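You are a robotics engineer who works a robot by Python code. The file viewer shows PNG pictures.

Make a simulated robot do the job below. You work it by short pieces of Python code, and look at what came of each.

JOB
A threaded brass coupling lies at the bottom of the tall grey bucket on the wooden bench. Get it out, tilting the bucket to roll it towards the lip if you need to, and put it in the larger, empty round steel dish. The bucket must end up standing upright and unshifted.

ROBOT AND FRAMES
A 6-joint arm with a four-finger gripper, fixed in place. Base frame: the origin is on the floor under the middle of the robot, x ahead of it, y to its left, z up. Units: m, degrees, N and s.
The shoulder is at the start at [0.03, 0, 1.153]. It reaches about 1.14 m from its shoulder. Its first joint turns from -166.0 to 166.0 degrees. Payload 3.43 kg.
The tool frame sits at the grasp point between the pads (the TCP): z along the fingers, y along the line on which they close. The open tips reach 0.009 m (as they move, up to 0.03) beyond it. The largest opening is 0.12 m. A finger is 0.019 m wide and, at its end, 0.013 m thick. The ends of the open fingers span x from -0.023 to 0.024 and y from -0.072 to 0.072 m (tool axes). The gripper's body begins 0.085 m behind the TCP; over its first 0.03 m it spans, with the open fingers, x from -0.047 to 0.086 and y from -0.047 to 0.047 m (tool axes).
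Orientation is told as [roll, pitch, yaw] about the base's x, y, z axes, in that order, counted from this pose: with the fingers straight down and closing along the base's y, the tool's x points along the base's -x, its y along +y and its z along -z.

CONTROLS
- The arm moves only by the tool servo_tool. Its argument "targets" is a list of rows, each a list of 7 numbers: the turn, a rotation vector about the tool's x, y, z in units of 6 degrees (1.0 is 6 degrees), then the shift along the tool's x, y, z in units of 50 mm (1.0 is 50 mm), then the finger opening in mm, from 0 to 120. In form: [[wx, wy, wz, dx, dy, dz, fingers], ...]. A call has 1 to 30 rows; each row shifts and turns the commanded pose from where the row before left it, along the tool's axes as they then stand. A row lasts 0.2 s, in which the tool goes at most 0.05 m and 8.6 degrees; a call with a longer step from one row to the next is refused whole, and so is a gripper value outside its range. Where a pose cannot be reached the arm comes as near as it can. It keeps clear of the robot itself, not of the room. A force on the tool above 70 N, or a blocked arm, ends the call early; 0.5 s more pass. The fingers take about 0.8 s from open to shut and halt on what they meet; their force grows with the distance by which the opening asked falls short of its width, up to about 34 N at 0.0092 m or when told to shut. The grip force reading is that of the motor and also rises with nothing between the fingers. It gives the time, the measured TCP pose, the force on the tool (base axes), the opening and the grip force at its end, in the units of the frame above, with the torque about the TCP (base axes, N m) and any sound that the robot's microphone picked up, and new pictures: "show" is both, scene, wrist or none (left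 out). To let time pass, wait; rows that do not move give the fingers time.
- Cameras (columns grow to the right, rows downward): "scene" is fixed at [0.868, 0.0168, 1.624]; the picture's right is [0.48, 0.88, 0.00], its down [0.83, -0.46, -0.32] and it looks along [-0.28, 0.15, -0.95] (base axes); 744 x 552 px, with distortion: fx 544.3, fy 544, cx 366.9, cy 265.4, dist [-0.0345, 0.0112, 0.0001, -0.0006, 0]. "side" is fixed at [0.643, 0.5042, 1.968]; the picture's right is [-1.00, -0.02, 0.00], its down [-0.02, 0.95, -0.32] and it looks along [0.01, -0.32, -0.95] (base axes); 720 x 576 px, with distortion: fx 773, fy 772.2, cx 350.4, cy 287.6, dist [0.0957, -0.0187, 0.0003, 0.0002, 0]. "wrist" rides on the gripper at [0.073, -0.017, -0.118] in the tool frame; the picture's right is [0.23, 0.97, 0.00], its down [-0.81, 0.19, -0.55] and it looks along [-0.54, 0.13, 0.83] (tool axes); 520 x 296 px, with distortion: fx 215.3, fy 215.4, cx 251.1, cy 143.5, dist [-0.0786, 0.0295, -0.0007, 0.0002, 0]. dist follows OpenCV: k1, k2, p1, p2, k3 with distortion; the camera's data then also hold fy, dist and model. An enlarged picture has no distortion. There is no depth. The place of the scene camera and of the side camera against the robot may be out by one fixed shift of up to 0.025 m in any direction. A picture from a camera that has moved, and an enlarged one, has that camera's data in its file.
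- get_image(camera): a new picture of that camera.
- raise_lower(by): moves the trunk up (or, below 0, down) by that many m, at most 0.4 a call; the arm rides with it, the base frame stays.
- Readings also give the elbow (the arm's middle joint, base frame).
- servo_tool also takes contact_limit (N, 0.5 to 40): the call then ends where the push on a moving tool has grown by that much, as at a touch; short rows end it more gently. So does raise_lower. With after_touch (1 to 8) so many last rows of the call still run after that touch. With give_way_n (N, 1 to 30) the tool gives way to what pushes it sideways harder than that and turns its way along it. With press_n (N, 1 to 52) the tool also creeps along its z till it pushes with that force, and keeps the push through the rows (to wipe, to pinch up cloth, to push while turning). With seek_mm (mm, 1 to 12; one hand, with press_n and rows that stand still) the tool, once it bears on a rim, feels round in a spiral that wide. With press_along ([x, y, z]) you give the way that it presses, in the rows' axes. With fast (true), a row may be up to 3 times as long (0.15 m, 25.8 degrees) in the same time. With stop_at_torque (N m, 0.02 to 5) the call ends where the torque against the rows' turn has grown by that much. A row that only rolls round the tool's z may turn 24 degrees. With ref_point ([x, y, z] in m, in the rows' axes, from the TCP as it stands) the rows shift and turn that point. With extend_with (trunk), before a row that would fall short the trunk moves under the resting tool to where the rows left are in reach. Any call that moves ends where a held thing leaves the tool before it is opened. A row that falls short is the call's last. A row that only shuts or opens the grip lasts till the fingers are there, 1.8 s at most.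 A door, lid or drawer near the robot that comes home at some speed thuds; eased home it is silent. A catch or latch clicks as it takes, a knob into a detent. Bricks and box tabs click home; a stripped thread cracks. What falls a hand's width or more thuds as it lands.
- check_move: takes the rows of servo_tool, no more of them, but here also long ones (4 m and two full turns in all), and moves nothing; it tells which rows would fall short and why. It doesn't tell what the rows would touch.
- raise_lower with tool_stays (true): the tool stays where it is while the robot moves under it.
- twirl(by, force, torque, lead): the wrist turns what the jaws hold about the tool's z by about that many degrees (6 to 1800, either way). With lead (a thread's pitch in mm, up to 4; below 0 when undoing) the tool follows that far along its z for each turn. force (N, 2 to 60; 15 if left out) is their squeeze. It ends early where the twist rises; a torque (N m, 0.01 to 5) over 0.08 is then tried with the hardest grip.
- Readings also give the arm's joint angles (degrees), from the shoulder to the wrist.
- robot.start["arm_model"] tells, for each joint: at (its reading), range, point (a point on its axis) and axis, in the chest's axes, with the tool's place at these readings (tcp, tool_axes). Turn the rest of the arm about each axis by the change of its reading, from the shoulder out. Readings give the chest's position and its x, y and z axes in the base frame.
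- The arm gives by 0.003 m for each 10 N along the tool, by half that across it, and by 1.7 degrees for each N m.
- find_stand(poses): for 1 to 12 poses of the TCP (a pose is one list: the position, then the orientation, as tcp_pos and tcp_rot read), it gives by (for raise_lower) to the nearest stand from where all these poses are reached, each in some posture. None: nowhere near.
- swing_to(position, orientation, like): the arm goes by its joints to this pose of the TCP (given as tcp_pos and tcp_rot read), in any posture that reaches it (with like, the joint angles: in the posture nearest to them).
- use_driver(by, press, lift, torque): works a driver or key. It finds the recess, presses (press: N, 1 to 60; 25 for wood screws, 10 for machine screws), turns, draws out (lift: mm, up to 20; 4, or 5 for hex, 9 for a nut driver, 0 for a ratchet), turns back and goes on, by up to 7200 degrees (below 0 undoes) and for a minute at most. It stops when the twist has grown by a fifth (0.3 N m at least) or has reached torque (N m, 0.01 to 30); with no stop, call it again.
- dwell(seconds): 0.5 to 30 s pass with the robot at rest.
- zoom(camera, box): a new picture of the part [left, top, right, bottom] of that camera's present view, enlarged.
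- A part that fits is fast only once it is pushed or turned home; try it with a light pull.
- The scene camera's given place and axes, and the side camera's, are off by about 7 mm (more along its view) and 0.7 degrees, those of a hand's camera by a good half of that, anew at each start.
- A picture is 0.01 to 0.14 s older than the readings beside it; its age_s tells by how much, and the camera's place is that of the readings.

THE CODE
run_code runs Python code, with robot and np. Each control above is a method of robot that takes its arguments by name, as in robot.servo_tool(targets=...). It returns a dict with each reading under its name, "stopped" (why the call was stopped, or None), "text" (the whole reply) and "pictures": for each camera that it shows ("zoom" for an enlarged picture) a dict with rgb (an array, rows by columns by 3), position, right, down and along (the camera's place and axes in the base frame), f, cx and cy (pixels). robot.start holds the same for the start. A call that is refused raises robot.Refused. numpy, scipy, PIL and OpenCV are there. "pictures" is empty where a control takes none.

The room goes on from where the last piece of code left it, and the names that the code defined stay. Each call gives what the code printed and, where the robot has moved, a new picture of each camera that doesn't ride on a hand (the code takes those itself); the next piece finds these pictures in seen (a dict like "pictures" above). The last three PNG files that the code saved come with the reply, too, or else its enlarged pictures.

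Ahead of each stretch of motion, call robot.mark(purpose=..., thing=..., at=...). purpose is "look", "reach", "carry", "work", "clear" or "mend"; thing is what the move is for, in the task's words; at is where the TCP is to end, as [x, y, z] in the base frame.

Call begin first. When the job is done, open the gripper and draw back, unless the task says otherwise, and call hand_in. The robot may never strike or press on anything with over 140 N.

Request:
begin()

```text
The code runs in /workdir/runs/start0.
time_s: 0.0
tcp_pos: [0.3604, 0.2675, 0.972]
tcp_rot: [-0.1, 0.1, 0.0]
contact_force: [0.6, -0.8, 1.1]
moment: [0.01, -0.01, -0.01]
gripper_width: 0.1194
finger_force: 0.1
joint angles: [-39.0, 18.0, 0.0, 149.6, 0.0, 89.9, 39.0]
elbow: [0.1308, 0.081, 1.5476]
trunk travel left (down, up): [-0.14, 0.4]
chest position: [0.0024, 0.0019, 1.1516]
chest axes: [[1.0, 0.0, -0.0018], [0.0, 1.0, -0.0018], [0.0018, 0.0018, 1.0]]
at 0 s; pictures: scene, side
```

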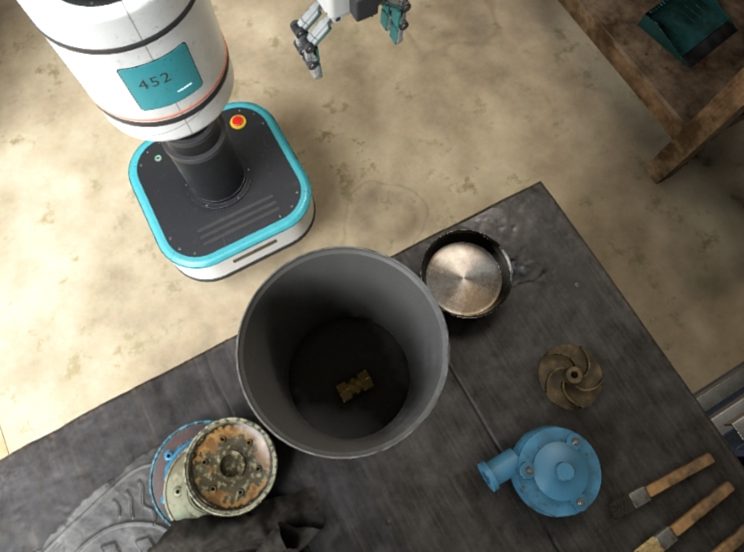

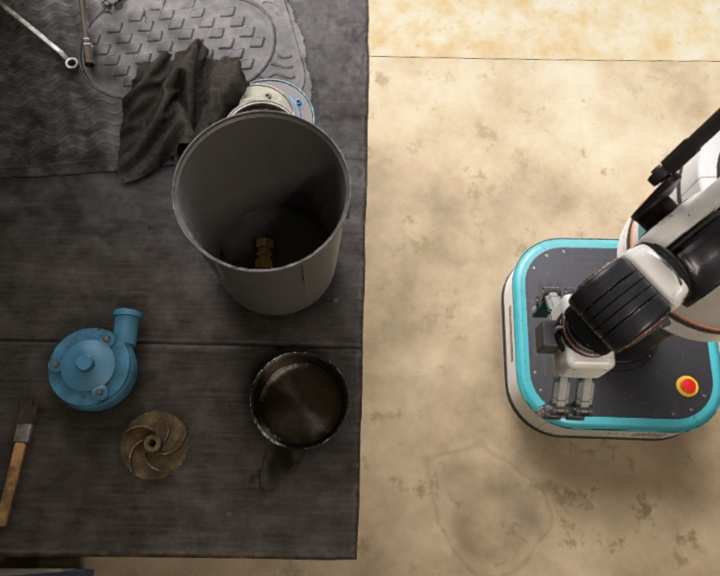

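```python
print(robot.start.keys())
print(robot.start['arm_model'])
for k,v in robot.start['pictures'].items():
    print(k,{a:b for a,b in v.items() if a!='rgb'})
from PIL import Image
z1=robot.zoom(camera='scene',box=[220,220,480,480])
z2=robot.zoom(camera='side',box=[150,90,390,330])
w=robot.get_image(camera='wrist')
Image.fromarray(z1['pictures']['zoom']['rgb']).save('z1.png')
Image.fromarray(z2['pictures']['zoom']['rgb']).save('z2.png')
Image.fromarray(w['pictures']['wrist']['rgb']).save('w.png')
print({a:b for a,b in z1['pictures']['zoom'].items() if a!='rgb'}, z1['pictures']['zoom']['rgb'].shape)
print({a:b for a,b in z2['pictures']['zoom'].items() if a!='rgb'})
print({a:b for a,b in w['pictures']['wrist'].items() if a!='rgb'})
```

```text
dict_keys(['stopped', 'text', 'time_s', 'tcp_pos', 'tcp_rot', 'contact_force', 'moment', 'gripper_width', 'finger_force', 'joint angles', 'elbow', 'trunk travel left (down, up)', 'chest position', 'chest axes', 'pictures', 'arm_model'])
{'at': [-39.02, 17.99, 0.0, 149.58, 0.0, 89.93, 39.02], 'range': [[-164.0, 164.0], [-52.0, 84.0], [0.0, 0.0], [28.0, 167.0], [-164.0, 164.0], [-115.0, 115.0], [-172.0, 172.0]], 'point': [[0.0282, -0.0017, -0.1742], [0.0279, -0.002, 0.0008], [0.0576, 0.022, 0.1196], [0.127, 0.0781, 0.3968], [0.2786, 0.2011, 0.0661], [0.3563, 0.2641, 0.0664], [0.3565, 0.2643, 0.0014]], 'axis': [[0.0018, 0.0018, -1.0], [0.0, 0.0, 0.0], [0.0, 0.0, 0.0], [0.0, 0.0, 0.0], [0.7769, 0.6296, 0.0025], [-0.6296, 0.7769, 0.0003], [0.0027, 0.0025, -1.0]], 'slides': [False, False, False, False, False, False, False], 'tcp': [0.357, 0.2647, -0.1766], 'tool_axes': [[-1.0, -0.0001, -0.0027], [-0.0001, 1.0, 0.0025], [0.0027, 0.0025, -1.0]]}
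scene {'position': array([0.868 , 0.0168, 1.624 ]), 'right': array([0.4808, 0.8769, 0.    ]), 'down': array([ 0.8307, -0.4554, -0.3202]), 'along': array([-0.2808,  0.1539, -0.9473]), 'f': 544.3, 'cx': 366.9, 'cy': 265.4, 'fy': 544.0, 'dist': array([-0.0345,  0.0112,  0.0001, -0.0006,  0.    ]), 'model': 'radial', 'age_s': 0.081}
wrist {'position': array([0.2873, 0.2503, 1.0904]), 'right': array([-0.2307,  0.973 , -0.001 ]), 'down': array([0.8109, 0.1927, 0.5526]), 'along': array([ 0.5379,  0.1267, -0.8334]), 'f': 215.3, 'cx': 251.1, 'cy': 143.5, 'fy': 215.4, 'dist': array([-0.0786,  0.0295, -0.0007,  0.0002,  0.    ]), 'model': 'radial', 'age_s': 0.073}
side {'position': array([0.643 , 0.5042, 1.968 ]), 'right': array([-0.9998, -0.0198,  0.    ]), 'down': array([-0.0187,  0.9456, -0.3247]), 'along': array([ 0.0064, -0.3247, -0.9458]), 'f': 773.0, 'cx': 350.4, 'cy': 287.6, 'fy': 772.2, 'dist': array([ 0.0957, -0.0187,  0.0003,  0.0002,  0.    ]), 'model': 'radial', 'age_s': 0.1}
{'position': array([0.868 , 0.0168, 1.624 ]), 'right': array([0.4808, 0.8769, 0.    ]), 'down': array([ 0.8307, -0.4554, -0.3202]), 'along': array([-0.2808,  0.1539, -0.9473]), 'f': 1146.8, 'cx': 407.7, 'cy': 95.9, 'age_s': 0.081} (552, 744, 3)
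{'position': array([0.643 , 0.5042, 1.968 ]), 'right': array([-0.9998, -0.0198,  0.    ]), 'down': array([-0.0187,  0.9456, -0.3247]), 'along': array([ 0.0064, -0.3247, -0.9458]), 'f': 1871.0, 'cx': 553.0, 'cy': 475.8, 'age_s': 0.1}
{'position': array([0.2873, 0.2503, 1.0904]), 'right': array([-0.2307,  0.973 , -0.001 ]), 'down': array([0.8109, 0.1927, 0.5526]), 'along': array([ 0.5379,  0.1267, -0.8334]), 'f': 215.3, 'cx': 251.1, 'cy': 143.5, 'fy': 215.4, 'dist': array([-0.0786,  0.0295, -0.0007,  0.0002,  0.    ]), 'model': 'radial', 'age_s': 0.073}
at 0 s; pictures: z1.png, z2.png, w.png
```

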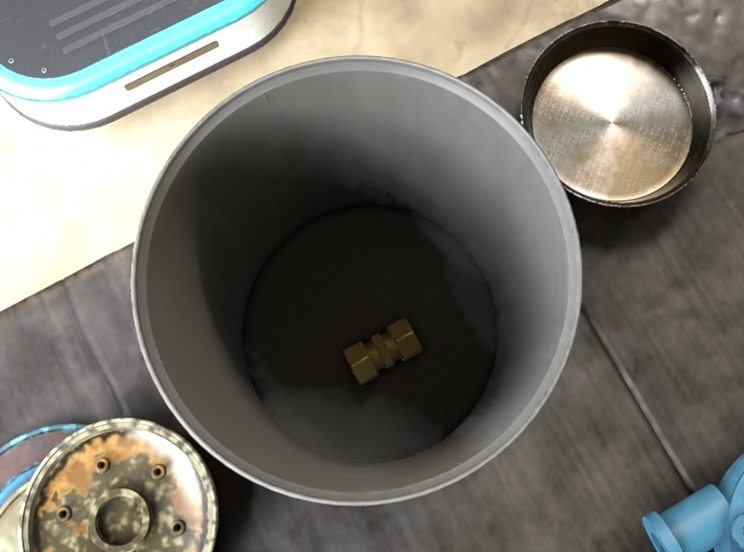

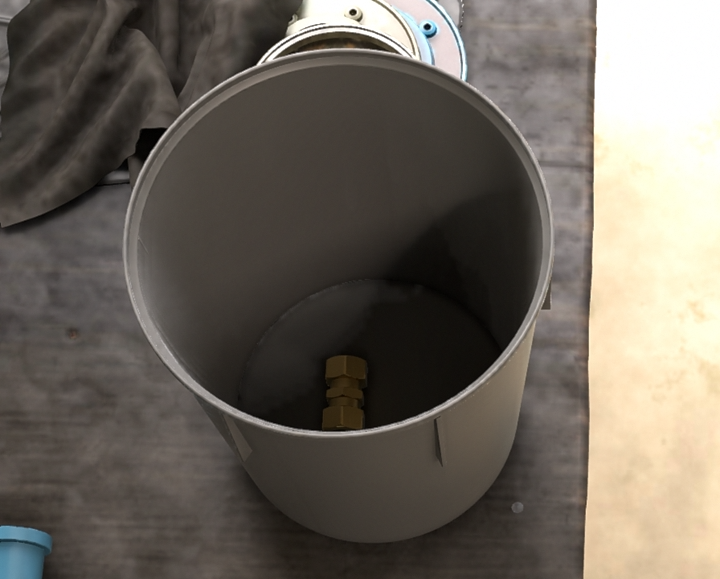

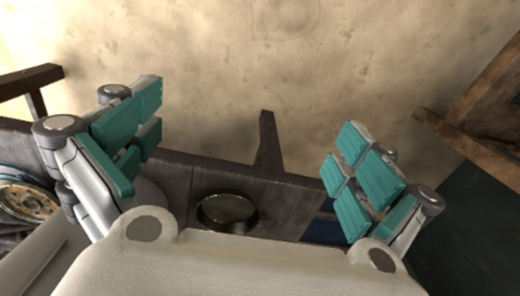

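```python
import cv2
from scipy.optimize import least_squares
def ray(c,u,v):
    K=np.array([[c['f'],0,c['cx']],[0,c.get('fy',c['f']),c['cy']],[0,0,1.]])
    d=np.array(c.get('dist',np.zeros(5)),float)
    p=cv2.undistortPoints(np.array([[[u,v]]],float),K,d)[0,0]
    r=p[0]*np.array(c['right'])+p[1]*np.array(c['down'])+np.array(c['along'])
    return np.array(c['position']),r/np.linalg.norm(r)
def proj(c,P):
    P=np.atleast_2d(P)-np.array(c['position'])
    q=np.stack([P@c['right'],P@c['down'],P@c['along']],1)
    K=np.array([[c['f'],0,c['cx']],[0,c.get('fy',c['f']),c['cy']],[0,0,1.]])
    d=np.array(c.get('dist',np.zeros(5)),float)
    return cv2.projectPoints(q,np.zeros(3),np.zeros(3),K,d)[0][:,0]
def onz(c,u,v,z):
    o,r=ray(c,u,v); return o+r*(z-o[2])/r[2]
def tri(*obs):
    A=np.zeros((3,3));b=np.zeros(3);R=[]
    for c,u,v in obs:
        o,r=ray(c,u,v);M=np.eye(3)-np.outer(r,r);A+=M;b+=M@o;R.append((o,M))
    P=np.linalg.solve(A,b)
    return P,[np.linalg.norm(M@(P-o)) for o,M in R]
Z1=z1['pictures']['zoom'];Z2=z2['pictures']['zoom']
SC=robot.start['pictures']['scene'];SD=robot.start['pictures']['side']
def fitcirc(obs,x0):
    def res(x):
        return [np.linalg.norm(onz(c,u,v,x[2])[:2]-x[:2])-x[3] for c,pts in obs for u,v in pts]
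    s=least_squares(res,x0); return s.x,np.abs(s.fun).max()
rim1=[(132,275),(360,56),(581,270),(360,504),(200,122),(519,121),(192,440),(520,433)]
rim2=[(124,245),(340,49),(553,245),(340,436),(190,107),(490,104),(186,385),(492,378)]
print(fitcirc([(Z1,rim1),(Z2,rim2)],[.75,.03,1.1,.12]))
print('coupling',tri((Z1,383,352),(Z2,344,394)))
print('bench corner',tri((SC,541,181),(SD,357,558)))
print('impeller',tri((SC,574,375),(SD,152,442)))
print('pump',tri((SC,565,471),(SD,84,362)))
print('dish',tri((SC,464,277),(SD,300,403)))
za=robot.zoom(camera='scene',box=[310,350,400,420])['pictures']['zoom']
zb=robot.zoom(camera='side',box=[215,210,315,290])['pictures']['zoom']
zc=robot.zoom(camera='side',box=[490,220,720,440])['pictures']['zoom']
g=lambda a:(255*(a/255.)**0.55).astype(np.uint8)
Image.fromarray(g(za['rgb'])).save('z1.png');Image.fromarray(g(zb['rgb'])).save('z2.png');Image.fromarray(zc['rgb']).save('w.png')
```

```text
(array([0.76629956, 0.04630582, 1.03771541, 0.11676494]), np.float64(0.005037722994884294))
coupling (array([0.78733531, 0.04615306, 0.80189699]), [np.float64(0.0051926632817244495), np.float64(0.005192663281724442)])
bench corner (array([0.62823859, 0.50450547, 0.76475646]), [np.float64(0.005693542217566054), np.float64(0.005693542217566045)])
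impeller (array([0.93467654, 0.34738222, 0.79030357]), [np.float64(0.007993906603571372), np.float64(0.007993906603571379)])
pump (array([1.03137528, 0.24021382, 0.84467593]), [np.float64(0.00855718569444507), np.float64(0.008557185694444882)])
dish (array([0.71851406, 0.28410594, 0.78594054]), [np.float64(0.006855160248117052), np.float64(0.006855160248117084)])
at 0 s; pictures: z1.png, z2.png, w.png
```

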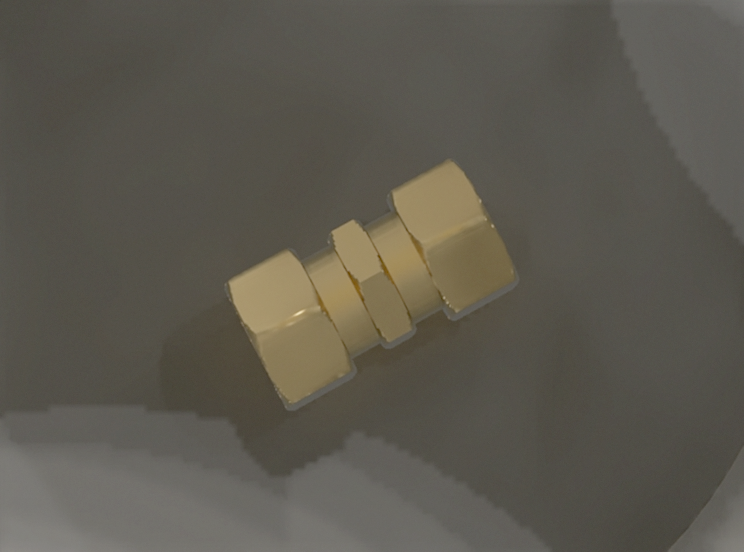

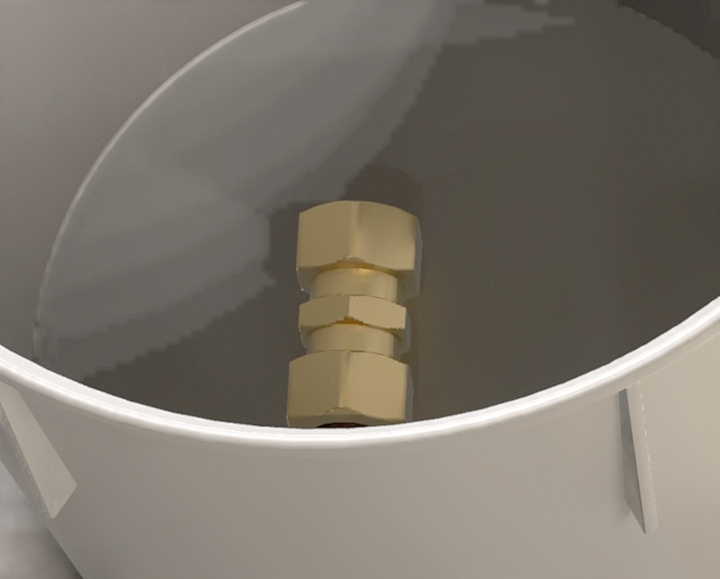

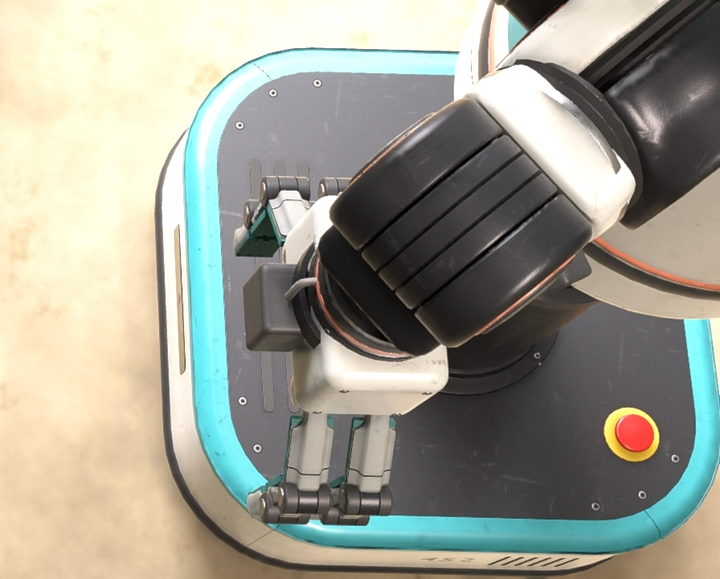

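```python
za_=za;zb_=zb
r1=robot.zoom(camera='scene',box=[270,0,430,100])['pictures']['zoom']
r2=robot.zoom(camera='side',box=[520,90,720,330])['pictures']['zoom']
r3=robot.zoom(camera='side',box=[520,280,660,430])['pictures']['zoom']
g2=lambda a:(255*(a/255.)**0.75).astype(np.uint8)
Image.fromarray(g2(r1['rgb'])).save('z1.png');Image.fromarray(g2(r2['rgb'])).save('z2.png');Image.fromarray(g2(r3['rgb'])).save('w.png')
print(robot.find_stand(poses=[[0.787,0.046,0.79,0,0,90],[0.787,0.046,1.1,0,0,90]])['text'])
print(robot.check_move(targets=[[0,0,0,0,0,-3,100],[0,0,0,-8.4,-4.4,0,100],[0,0,0,0,0,6.6,100]]))
```

```text
by: 0.0
{'stopped': None, 'text': "would fall short: row 1, 2 (row 1: the arm would meet the robot's body; short by 0.146 m and 0.0 degrees; another posture of the arm reaches the last pose; with extend_with the robot looks for a place from which the rows are in reach)", 'would fall short': "row 1, 2 (row 1: the arm would meet the robot's body; short by 0.146 m and 0.0 degrees; another posture of the arm reaches the last pose; with extend_with the robot looks for a place from which the rows are in reach)", 'pictures': {}}
at 0 s; pictures: scene, side, z1.png, z2.png, w.png
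```

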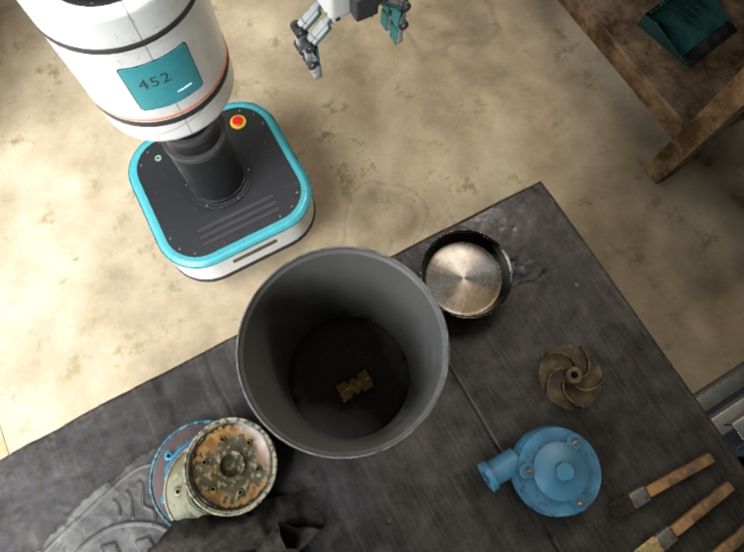

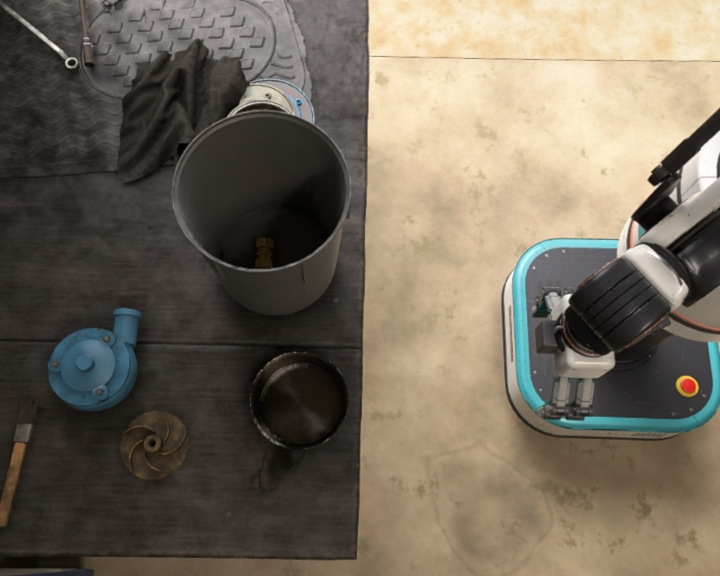

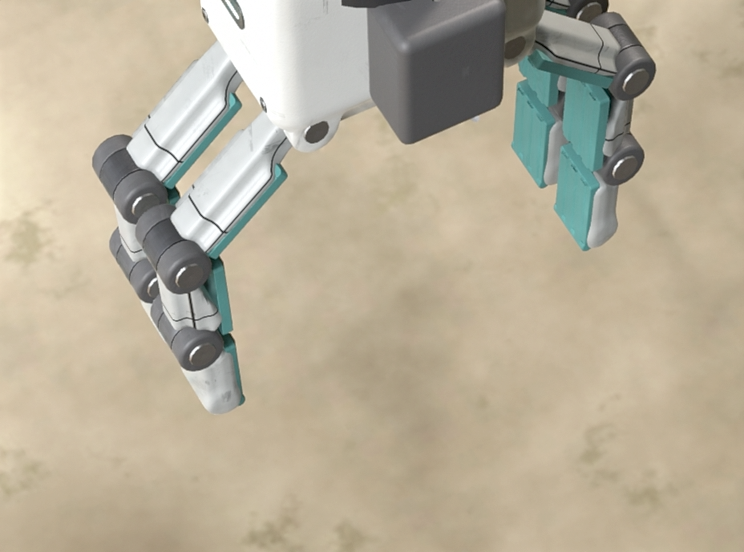

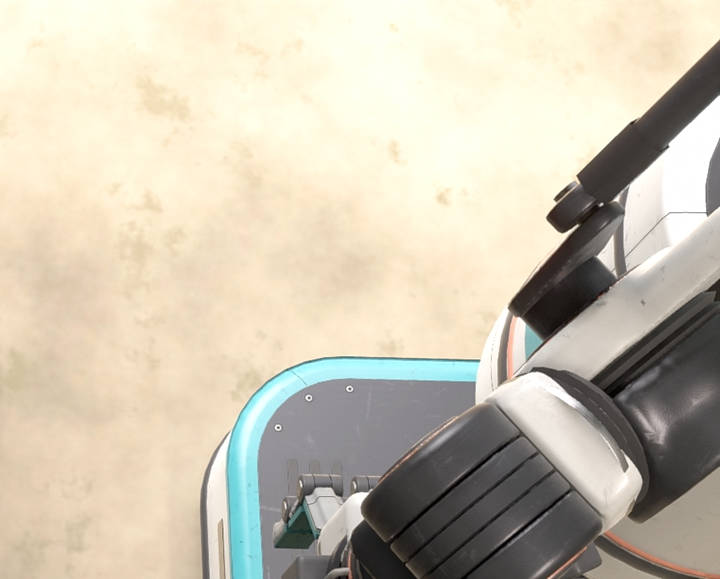

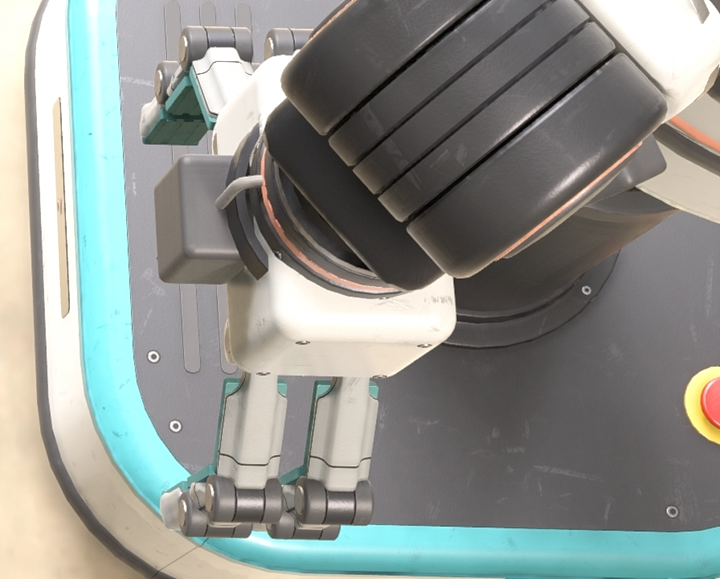

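```python
from scipy.spatial.transform import Rotation as Rot
st=robot.start
CP=np.array(st['chest position']);CA=np.array(st['chest axes'])
am=st['arm_model']
pts=np.array([CP+np.array(p)@CA for p in am['point']]);print(pts, CP+np.array(am['tcp'])@CA)
r4=robot.zoom(camera='side',box=[570,150,720,320])['pictures']['zoom']
im=g(r4['rgb']).copy()
for p in proj(r4,pts[3:]):
    print(p);cv2.circle(im,tuple(int(x) for x in p),4,(255,0,0),-1)
print(r4['f'])
Image.fromarray(im).save('z1.png')
r5=robot.zoom(camera='scene',box=[130,400,300,540])['pictures']['zoom']
r6=robot.zoom(camera='side',box=[230,330,370,470])['pictures']['zoom']
Image.fromarray(g2(r5['rgb'])).save('z2.png');Image.fromarray(g2(r6['rgb'])).save('w.png')
```

```text
[[ 3.02864400e-02 -1.13560000e-04  9.77352300e-01]
 [ 3.03014400e-02 -9.85600000e-05  1.15235338e+00]
 [ 6.02152800e-02  2.41152800e-02  1.27105672e+00]
 [ 1.30114240e-01  8.07142400e-02  1.54803082e+00]
 [ 2.81118980e-01  2.03118980e-01  1.21683654e+00]
 [ 3.58819520e-01  2.66119520e-01  1.21688328e+00]
 [ 3.58902520e-01  2.66202520e-01  1.15188256e+00]] [0.35908212 0.26628212 0.97388094]
[2071.96819147 -802.52591498]
[680.84118514 355.96188971]
[445.18941368 549.26781165]
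[374.20875088 609.69870765]
2653.1
at 0 s; pictures: z1.png, z2.png, w.png
```

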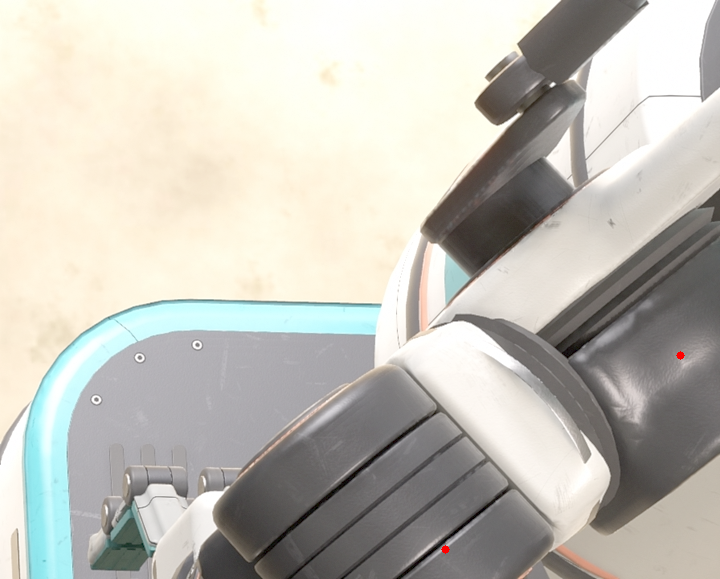

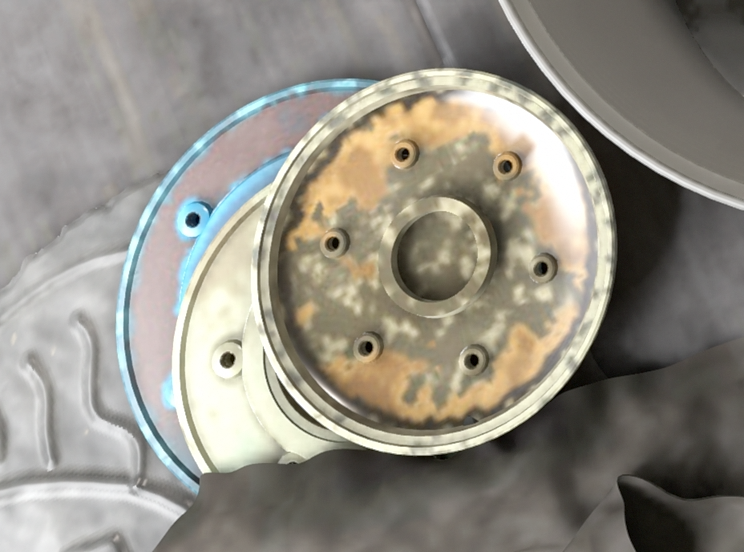

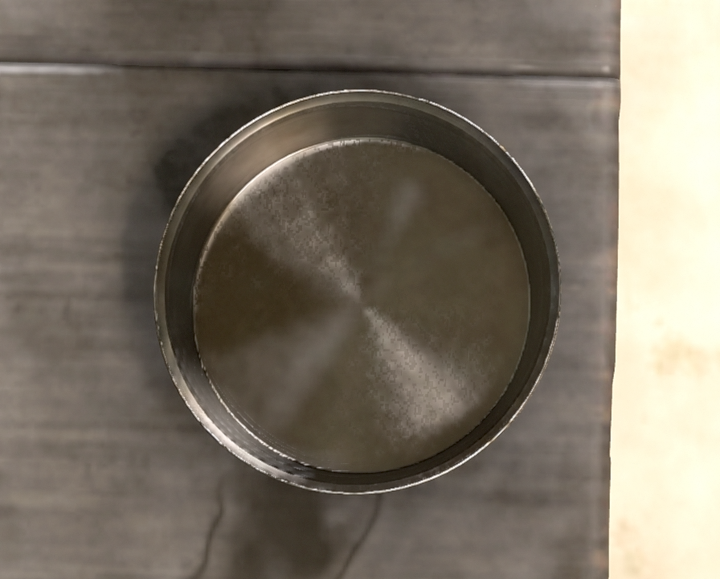

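```python
def zoomat(cam,P,half):
    c=SC if cam=='scene' else SD
    u,v=proj(c,P)[0]
    H,W=c['rgb'].shape[:2]
    d=np.dot(np.array(P)-c['position'],c['along']);h=half*c['f']/d
    box=[max(0,u-h),max(0,v-h),min(W,u+h),min(H,v+h)]
    return robot.zoom(camera=cam,box=[int(round(b)) for b in box])['pictures']['zoom']
def ortho(c,P,half,n=500):
    xs=np.linspace(-half,half,n)
    X,Y=np.meshgrid(-xs,xs)
    Q=np.stack([P[0]+X.ravel(),P[1]+Y.ravel(),np.full(n*n,P[2])],1)
    uv=proj(c,Q).reshape(n,n,2).astype(np.float32)
    return cv2.remap(c['rgb'],uv[...,0],uv[...,1],cv2.INTER_LINEAR)
sites={'corner':[0.66,0.47,0.77],'imp':[0.935,0.347,0.79],'pump':[1.02,0.22,0.83],'brush':[1.12,0.36,0.78],'seam':[0.69,0.23,0.77],'base':[0.1,0.1,0.27]}
ZZ={}
for k,P in sites.items():
    hf=0.08 if k!='base' else 0.2
    a=zoomat('scene',P,hf*1.3);b=zoomat('side',P,hf*1.1)
    ZZ[k]=(a,b,P,hf,np.hstack([g(ortho(a,P,hf)),g(ortho(b,P,hf))]))
Image.fromarray(np.vstack([ZZ['corner'][4],ZZ['imp'][4]])).save('z1.png')
Image.fromarray(np.vstack([ZZ['pump'][4],ZZ['brush'][4]])).save('z2.png')
Image.fromarray(np.vstack([ZZ['seam'][4],ZZ['base'][4]])).save('w.png')
```

```text
at 0 s; pictures: z1.png, z2.png, w.png
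```

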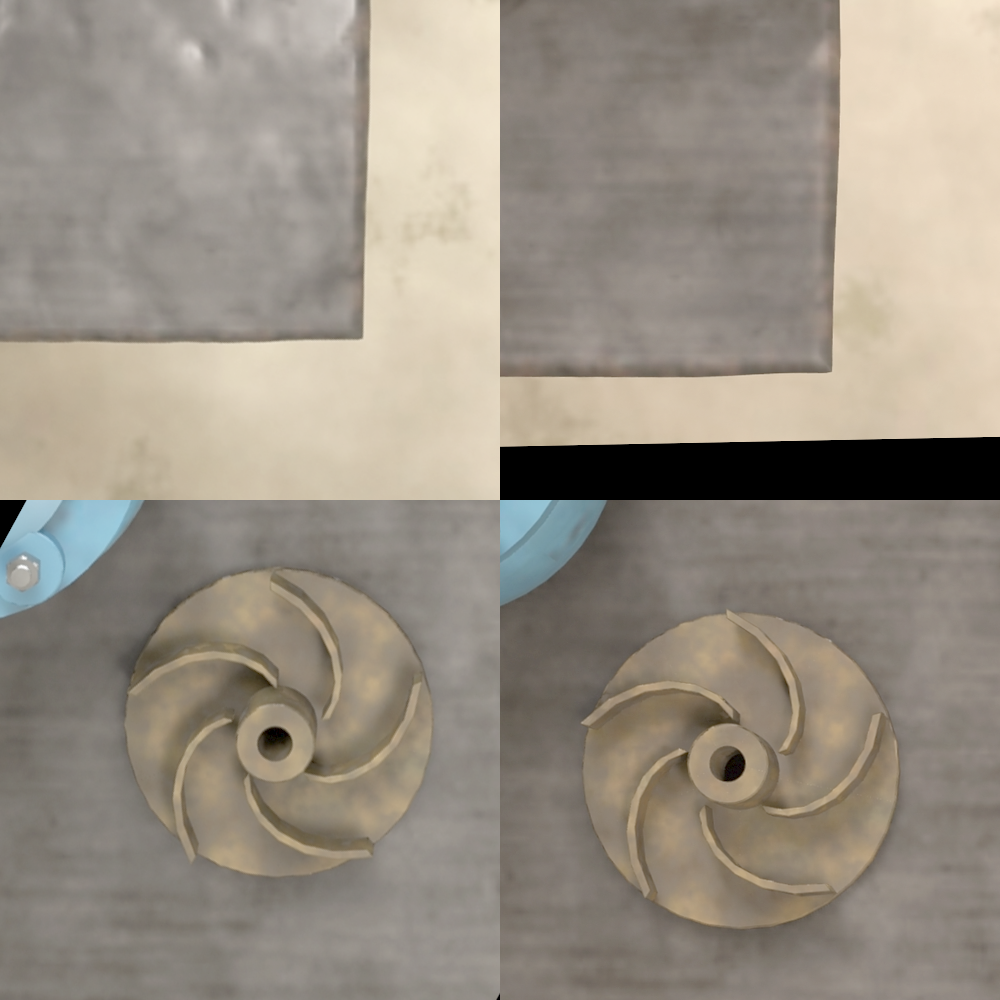

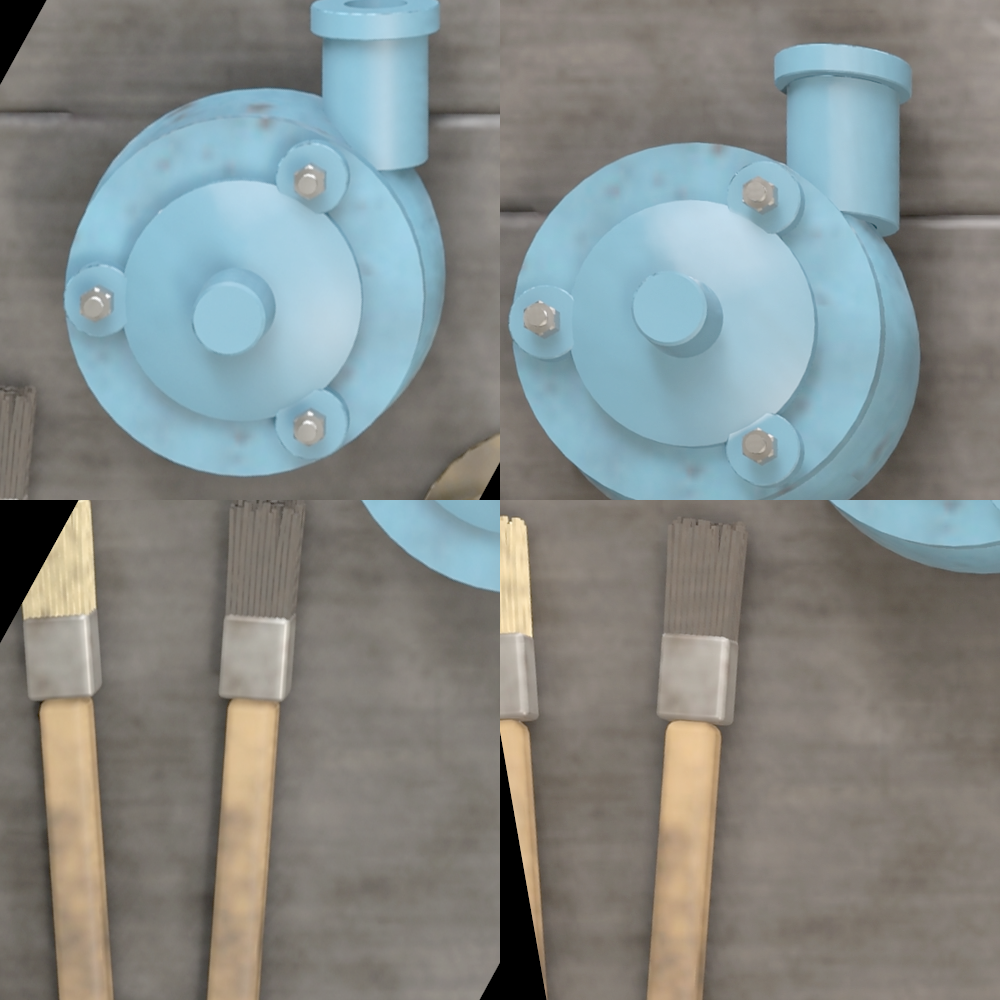

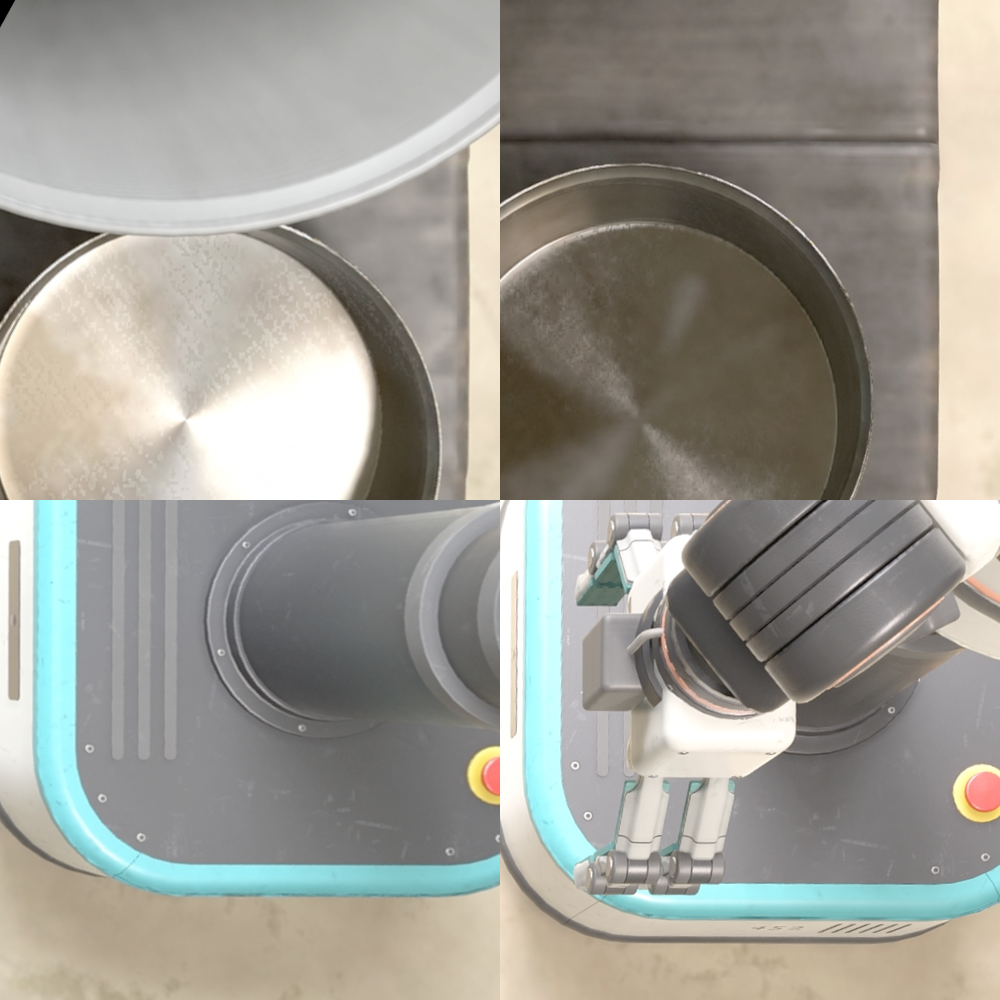

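```python
def oray(k,side,u,v):
    a,b,P,hf,_=ZZ[k];c=(a,b)[side]
    u=u%500;v=v%500
    Q=np.array([P[0]+hf-2*hf*u/499,P[1]-hf+2*hf*v/499,P[2]])
    r=Q-c['position'];return r/np.linalg.norm(r)
M=[('corner',362,338,832,372),('imp',274,743,727,763),('imp',371,853,831,888),('imp',131,693,583,724),('pump',308,182,756,192),('pump',93,307,537,316),('pump',307,429,756,443),('pump',228,317,669,309),
('brush',221,695,659,717),('base',89,749,575,765),('base',102,798,588,816),('base',450,851,935,870),('seam',187,419,640,419)]
CORR=[(oray(k,0,a,b),oray(k,1,c,d)) for k,a,b,c,d in M]
sites2={'rim':([0.766,0.046,1.038],0.13),'coup':([0.787,0.046,0.80],0.04),'fing':([0.36,0.267,1.0],0.11)}
for k,(P,hf) in sites2.items():
    a=zoomat('scene',P,hf*1.05);b=zoomat('side',P,hf*1.05)
    ZZ[k]=(a,b,P,hf,np.hstack([g(ortho(a,P,hf,750)),g(ortho(b,P,hf,750))]))
Image.fromarray(ZZ['rim'][4]).save('z1.png');Image.fromarray(ZZ['coup'][4]).save('z2.png');Image.fromarray(ZZ['fing'][4]).save('w.png')
```

```text
at 0 s; pictures: z1.png, z2.png, w.png
```

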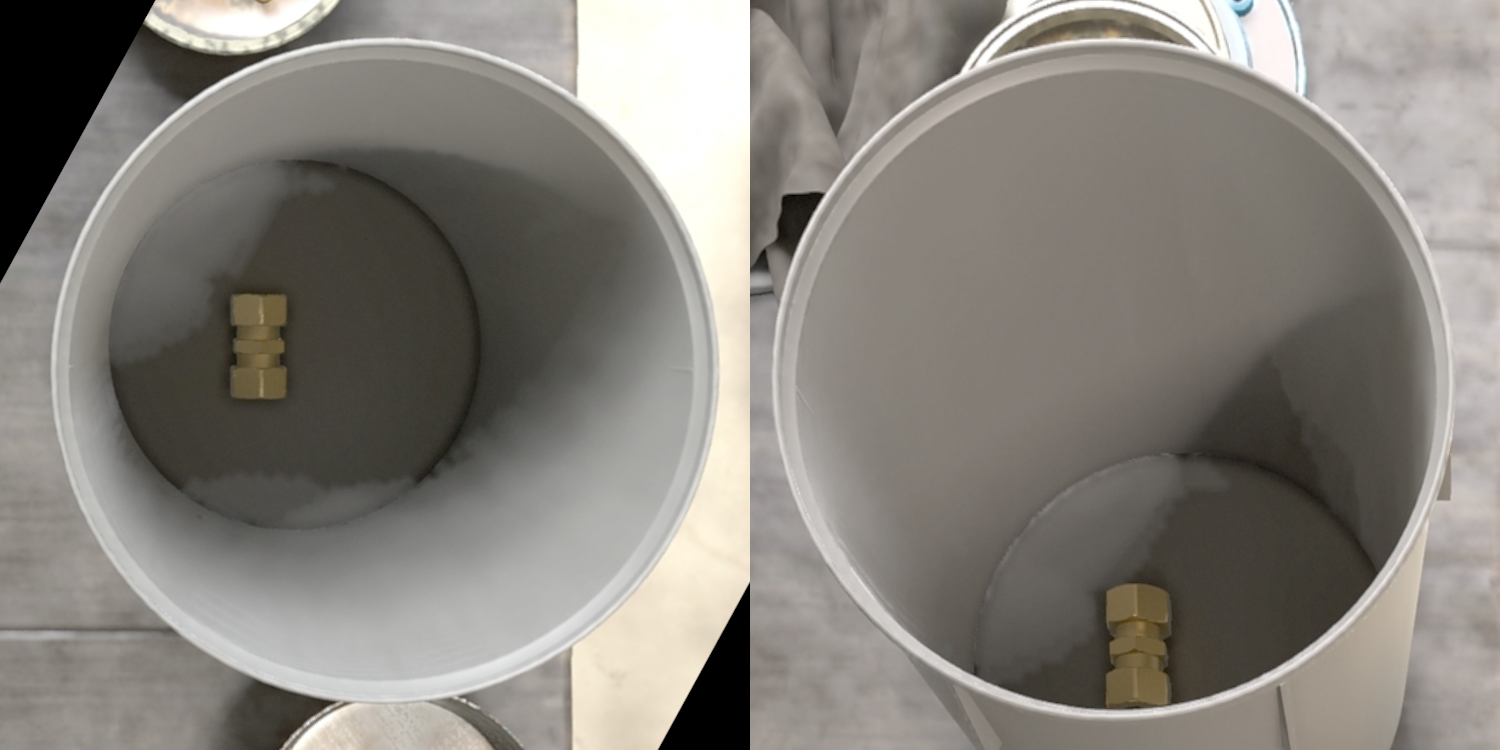

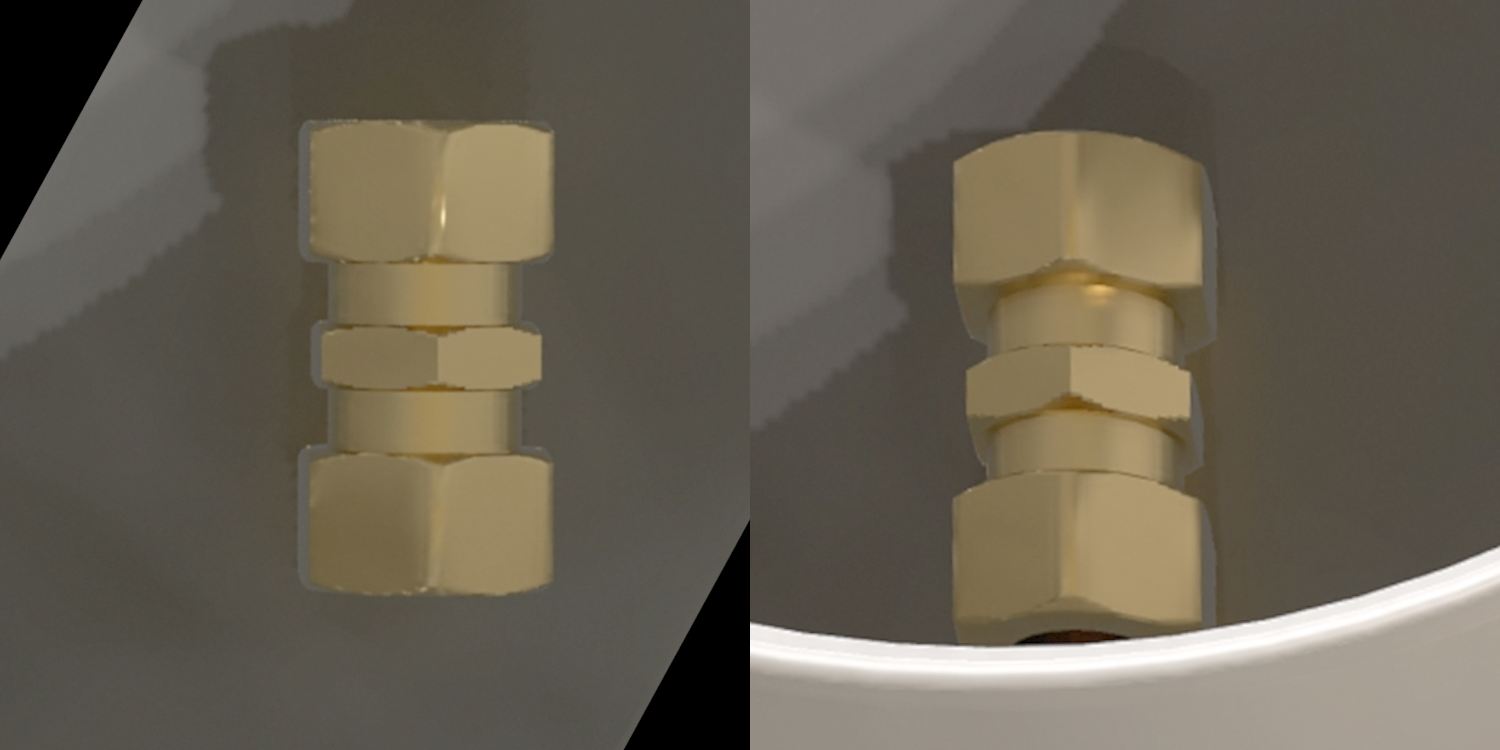

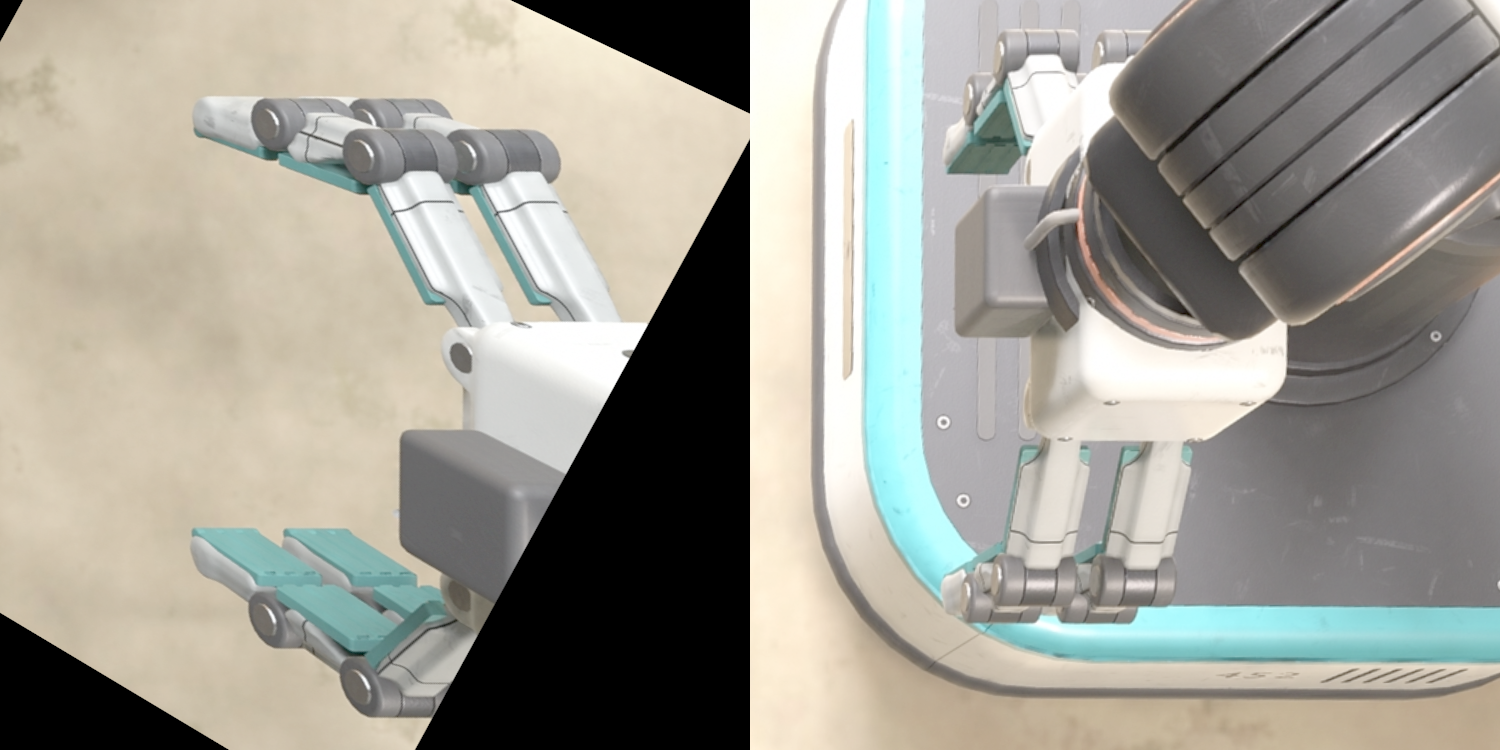

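```python
def oray2(k,side,u,v,n=750):
    a,b,P,hf,_=ZZ[k];c=(a,b)[side]
    u=u%n
    Q=np.array([P[0]+hf-2*hf*u/(n-1),P[1]-hf+2*hf*v/(n-1),P[2]])
    r=Q-c['position'];return r/np.linalg.norm(r)
M2=[('coup',438,358,1070,373),('fing',358,689,998,580),('fing',263,619,965,598)]
CORR2=CORR+[(oray2(k,0,a,b),oray2(k,1,c,d)) for k,a,b,c,d in M2]
KNOWN=[(0,oray2('fing',0,192,529),[0.3839,0.3272,0.963]),(0,oray2('fing',0,349,529),[0.3369,0.3272,0.963]),(0,oray2('fing',0,195,134),[0.3839,0.2078,0.963]),(1,oray2('fing',1,946,173),[0.3839,0.2078,0.963])]
RIM=[(0,oray2('rim',0,*p)) for p in [(52,372),(719,370),(387,38),(385,703)]]+[(1,oray2('rim',1,*p)) for p in [(773,378),(1455,380),(1114,40),(1114,719)]]
FLO=[(0,oray2('rim',0,*p)) for p in [(110,345),(481,345),(295,160),(295,529)]]+[(1,oray2('rim',1,*p)) for p in [(1185,453),(975,650),(1372,570)]]
C0=[SC['position'],SD['position']]
def cams(x): return [(C0[i]+x[12:15]+x[6*i+3:6*i+6],Rot.from_rotvec(x[6*i:6*i+3]).as_matrix()) for i in (0,1)]
def tri2(cs,r0,r1):
    A=np.zeros((3,3));b=np.zeros(3)
    for (o,R),r in zip(cs,(r0,r1)):
        r=R@r;Mm=np.eye(3)-np.outer(r,r);A+=Mm;b+=Mm@o
    return np.linalg.solve(A,b)
def resid(x):
    cs=cams(x);out=[]
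    for r0,r1 in CORR2:
        n=np.cross(cs[0][1]@r0,cs[1][1]@r1);out.append(n@(cs[0][0]-cs[1][0])/np.linalg.norm(n)/0.0006)
    for i,r,P in KNOWN:
        o,R=cs[i];out+=list(np.cross(R@r,np.array(P)-o)/0.001)
    for L,zz,rr in((RIM,x[17],x[18]),(FLO,x[19],x[20])):
        for i,r in L:
            o,R=cs[i];r=R@r;Q=o+r*(zz-o[2])/r[2];out.append((np.linalg.norm(Q[:2]-x[15:17])-rr)/0.0006)
    out+=list(x[[0,1,2,6,7,8]]/np.radians(0.5))+list(x[[3,4,5,9,10,11]]/0.006)+list(x[12:15]/0.012)
    return np.array(out)
x0=np.r_[np.zeros(15),0.766,0.046,1.038,0.117,0.775,0.093]
s=least_squares(resid,x0,x_scale=0.01);X=s.x
np.set_printoptions(precision=4,suppress=True,linewidth=150)
print(X,s.fun.round(1));print(np.sqrt(np.diag(np.linalg.inv(s.jac.T@s.jac))))
cs=cams(X)
for m,(r0,r1) in zip(M+M2,CORR2):print(m[0],tri2(cs,r0,r1))
```

```text
[ 0.0024 -0.0026  0.0022 -0.0016 -0.0004  0.0015  0.0019  0.0128  0.0019 -0.0011  0.0013 -0.0048 -0.0106  0.0036 -0.0134  0.7481  0.0498  1.0074
  0.1192  0.7465  0.0946] [ 0.  -0.2 -0.5  0.6  0.3 -0.5 -0.2  0.2  0.3 -1.5 -0.2  1.1  0.7 -0.3 -0.6  0.3 -0.4  0.4  0.5 -0.3 -0.2  0.1  0.6  0.1 -0.4  0.2 -0.3  0.   0.4
  0.1 -0.4 -0.1  0.1  0.6 -0.3 -0.5  0.4  1.2  0.4 -0.4  0.1 -0.2 -1.5  0.3 -0.3  0.3  0.2  1.5  0.2 -0.3 -0.1  0.2 -0.2  0.2 -0.8 -0.9  0.3 -1.1]
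[0.002  0.0021 0.0049 0.0044 0.0046 0.0041 0.0032 0.0019 0.0049 0.0044 0.0047 0.0046 0.0048 0.0046 0.0067 0.0029 0.0023 0.002  0.001  0.0041 0.0009]
corner [0.6061 0.5165 0.735 ]
imp [0.9177 0.358  0.7595]
imp [0.886  0.3975 0.7515]
imp [0.9658 0.3445 0.7523]
pump [0.9938 0.2079 0.8012]
pump [1.0636 0.2486 0.8028]
pump [0.9937 0.2888 0.8014]
pump [1.0173 0.2486 0.8139]
brush [1.1252 0.3568 0.748 ]
base [0.1942 0.1077 0.2032]
base [0.1823 0.149  0.2004]
base [-0.1063  0.1925  0.2021]
seam [0.6983 0.2916 0.751 ]
coup [0.7681 0.0498 0.7703]
fing [0.3848 0.3413 1.0268]
fing [0.385  0.3402 0.9922]
at 0 s; pictures: none, as the robot has not moved
```

```python
def fix(c,i):
    o,R=cams(X)[i];d=dict(c);d['position']=o
    for k in('right','down','along'):d[k]=R@np.array(c[k])
    return d
def circ(C,ax,r,n=72):
    ax=np.array(ax,float);ax/=np.linalg.norm(ax);a=np.cross(ax,[0.3,0.2,0.9]);a/=np.linalg.norm(a);b=np.cross(ax,a)
    t=np.linspace(0,2*np.pi,n)[:,None];return np.array(C)+r*(np.cos(t)*a+np.sin(t)*b)
def draw(im,c,P,col=(255,0,0)):
    cv2.polylines(im,[np.round(proj(c,P)*8).astype(np.int32)],False,col,1,cv2.LINE_AA,3)
r7=fix(robot.zoom(camera='side',box=[530,160,720,380])['pictures']['zoom'],1)
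def up(c,k=2):
    d=dict(c);d['rgb']=cv2.resize(c['rgb'],None,fx=k,fy=k,interpolation=cv2.INTER_CUBIC);d['f']=c['f']*k;d['cx']=(c['cx']+.5)*k-.5;d['cy']=(c['cy']+.5)*k-.5
    if 'fy' in d:d['fy']=c['fy']*k
    return d
c=up(r7)
Wc=np.array([0.3604,0.2675,1.215]);U=np.array([0.777,0.6296,0]);V=np.array([-0.6296,0.777,0])
im=g(c['rgb']).copy()
for v in(-0.045,0.045):draw(im,c,circ(Wc+v*V,V,0.042))
for v in(-0.045,-0.025,0.025):draw(im,c,circ(Wc-0.1*U+v*V,V,0.035),(0,255,0))
for v in(-0.08,):draw(im,c,circ(Wc-0.1*U+v*V,V,0.022),(0,0,255))
draw(im,c,circ(Wc-0.06*U,U,0.036),(255,255,0))
Image.fromarray(im).save('z1.png')
```

```text
at 0 s; pictures: z1.png
```

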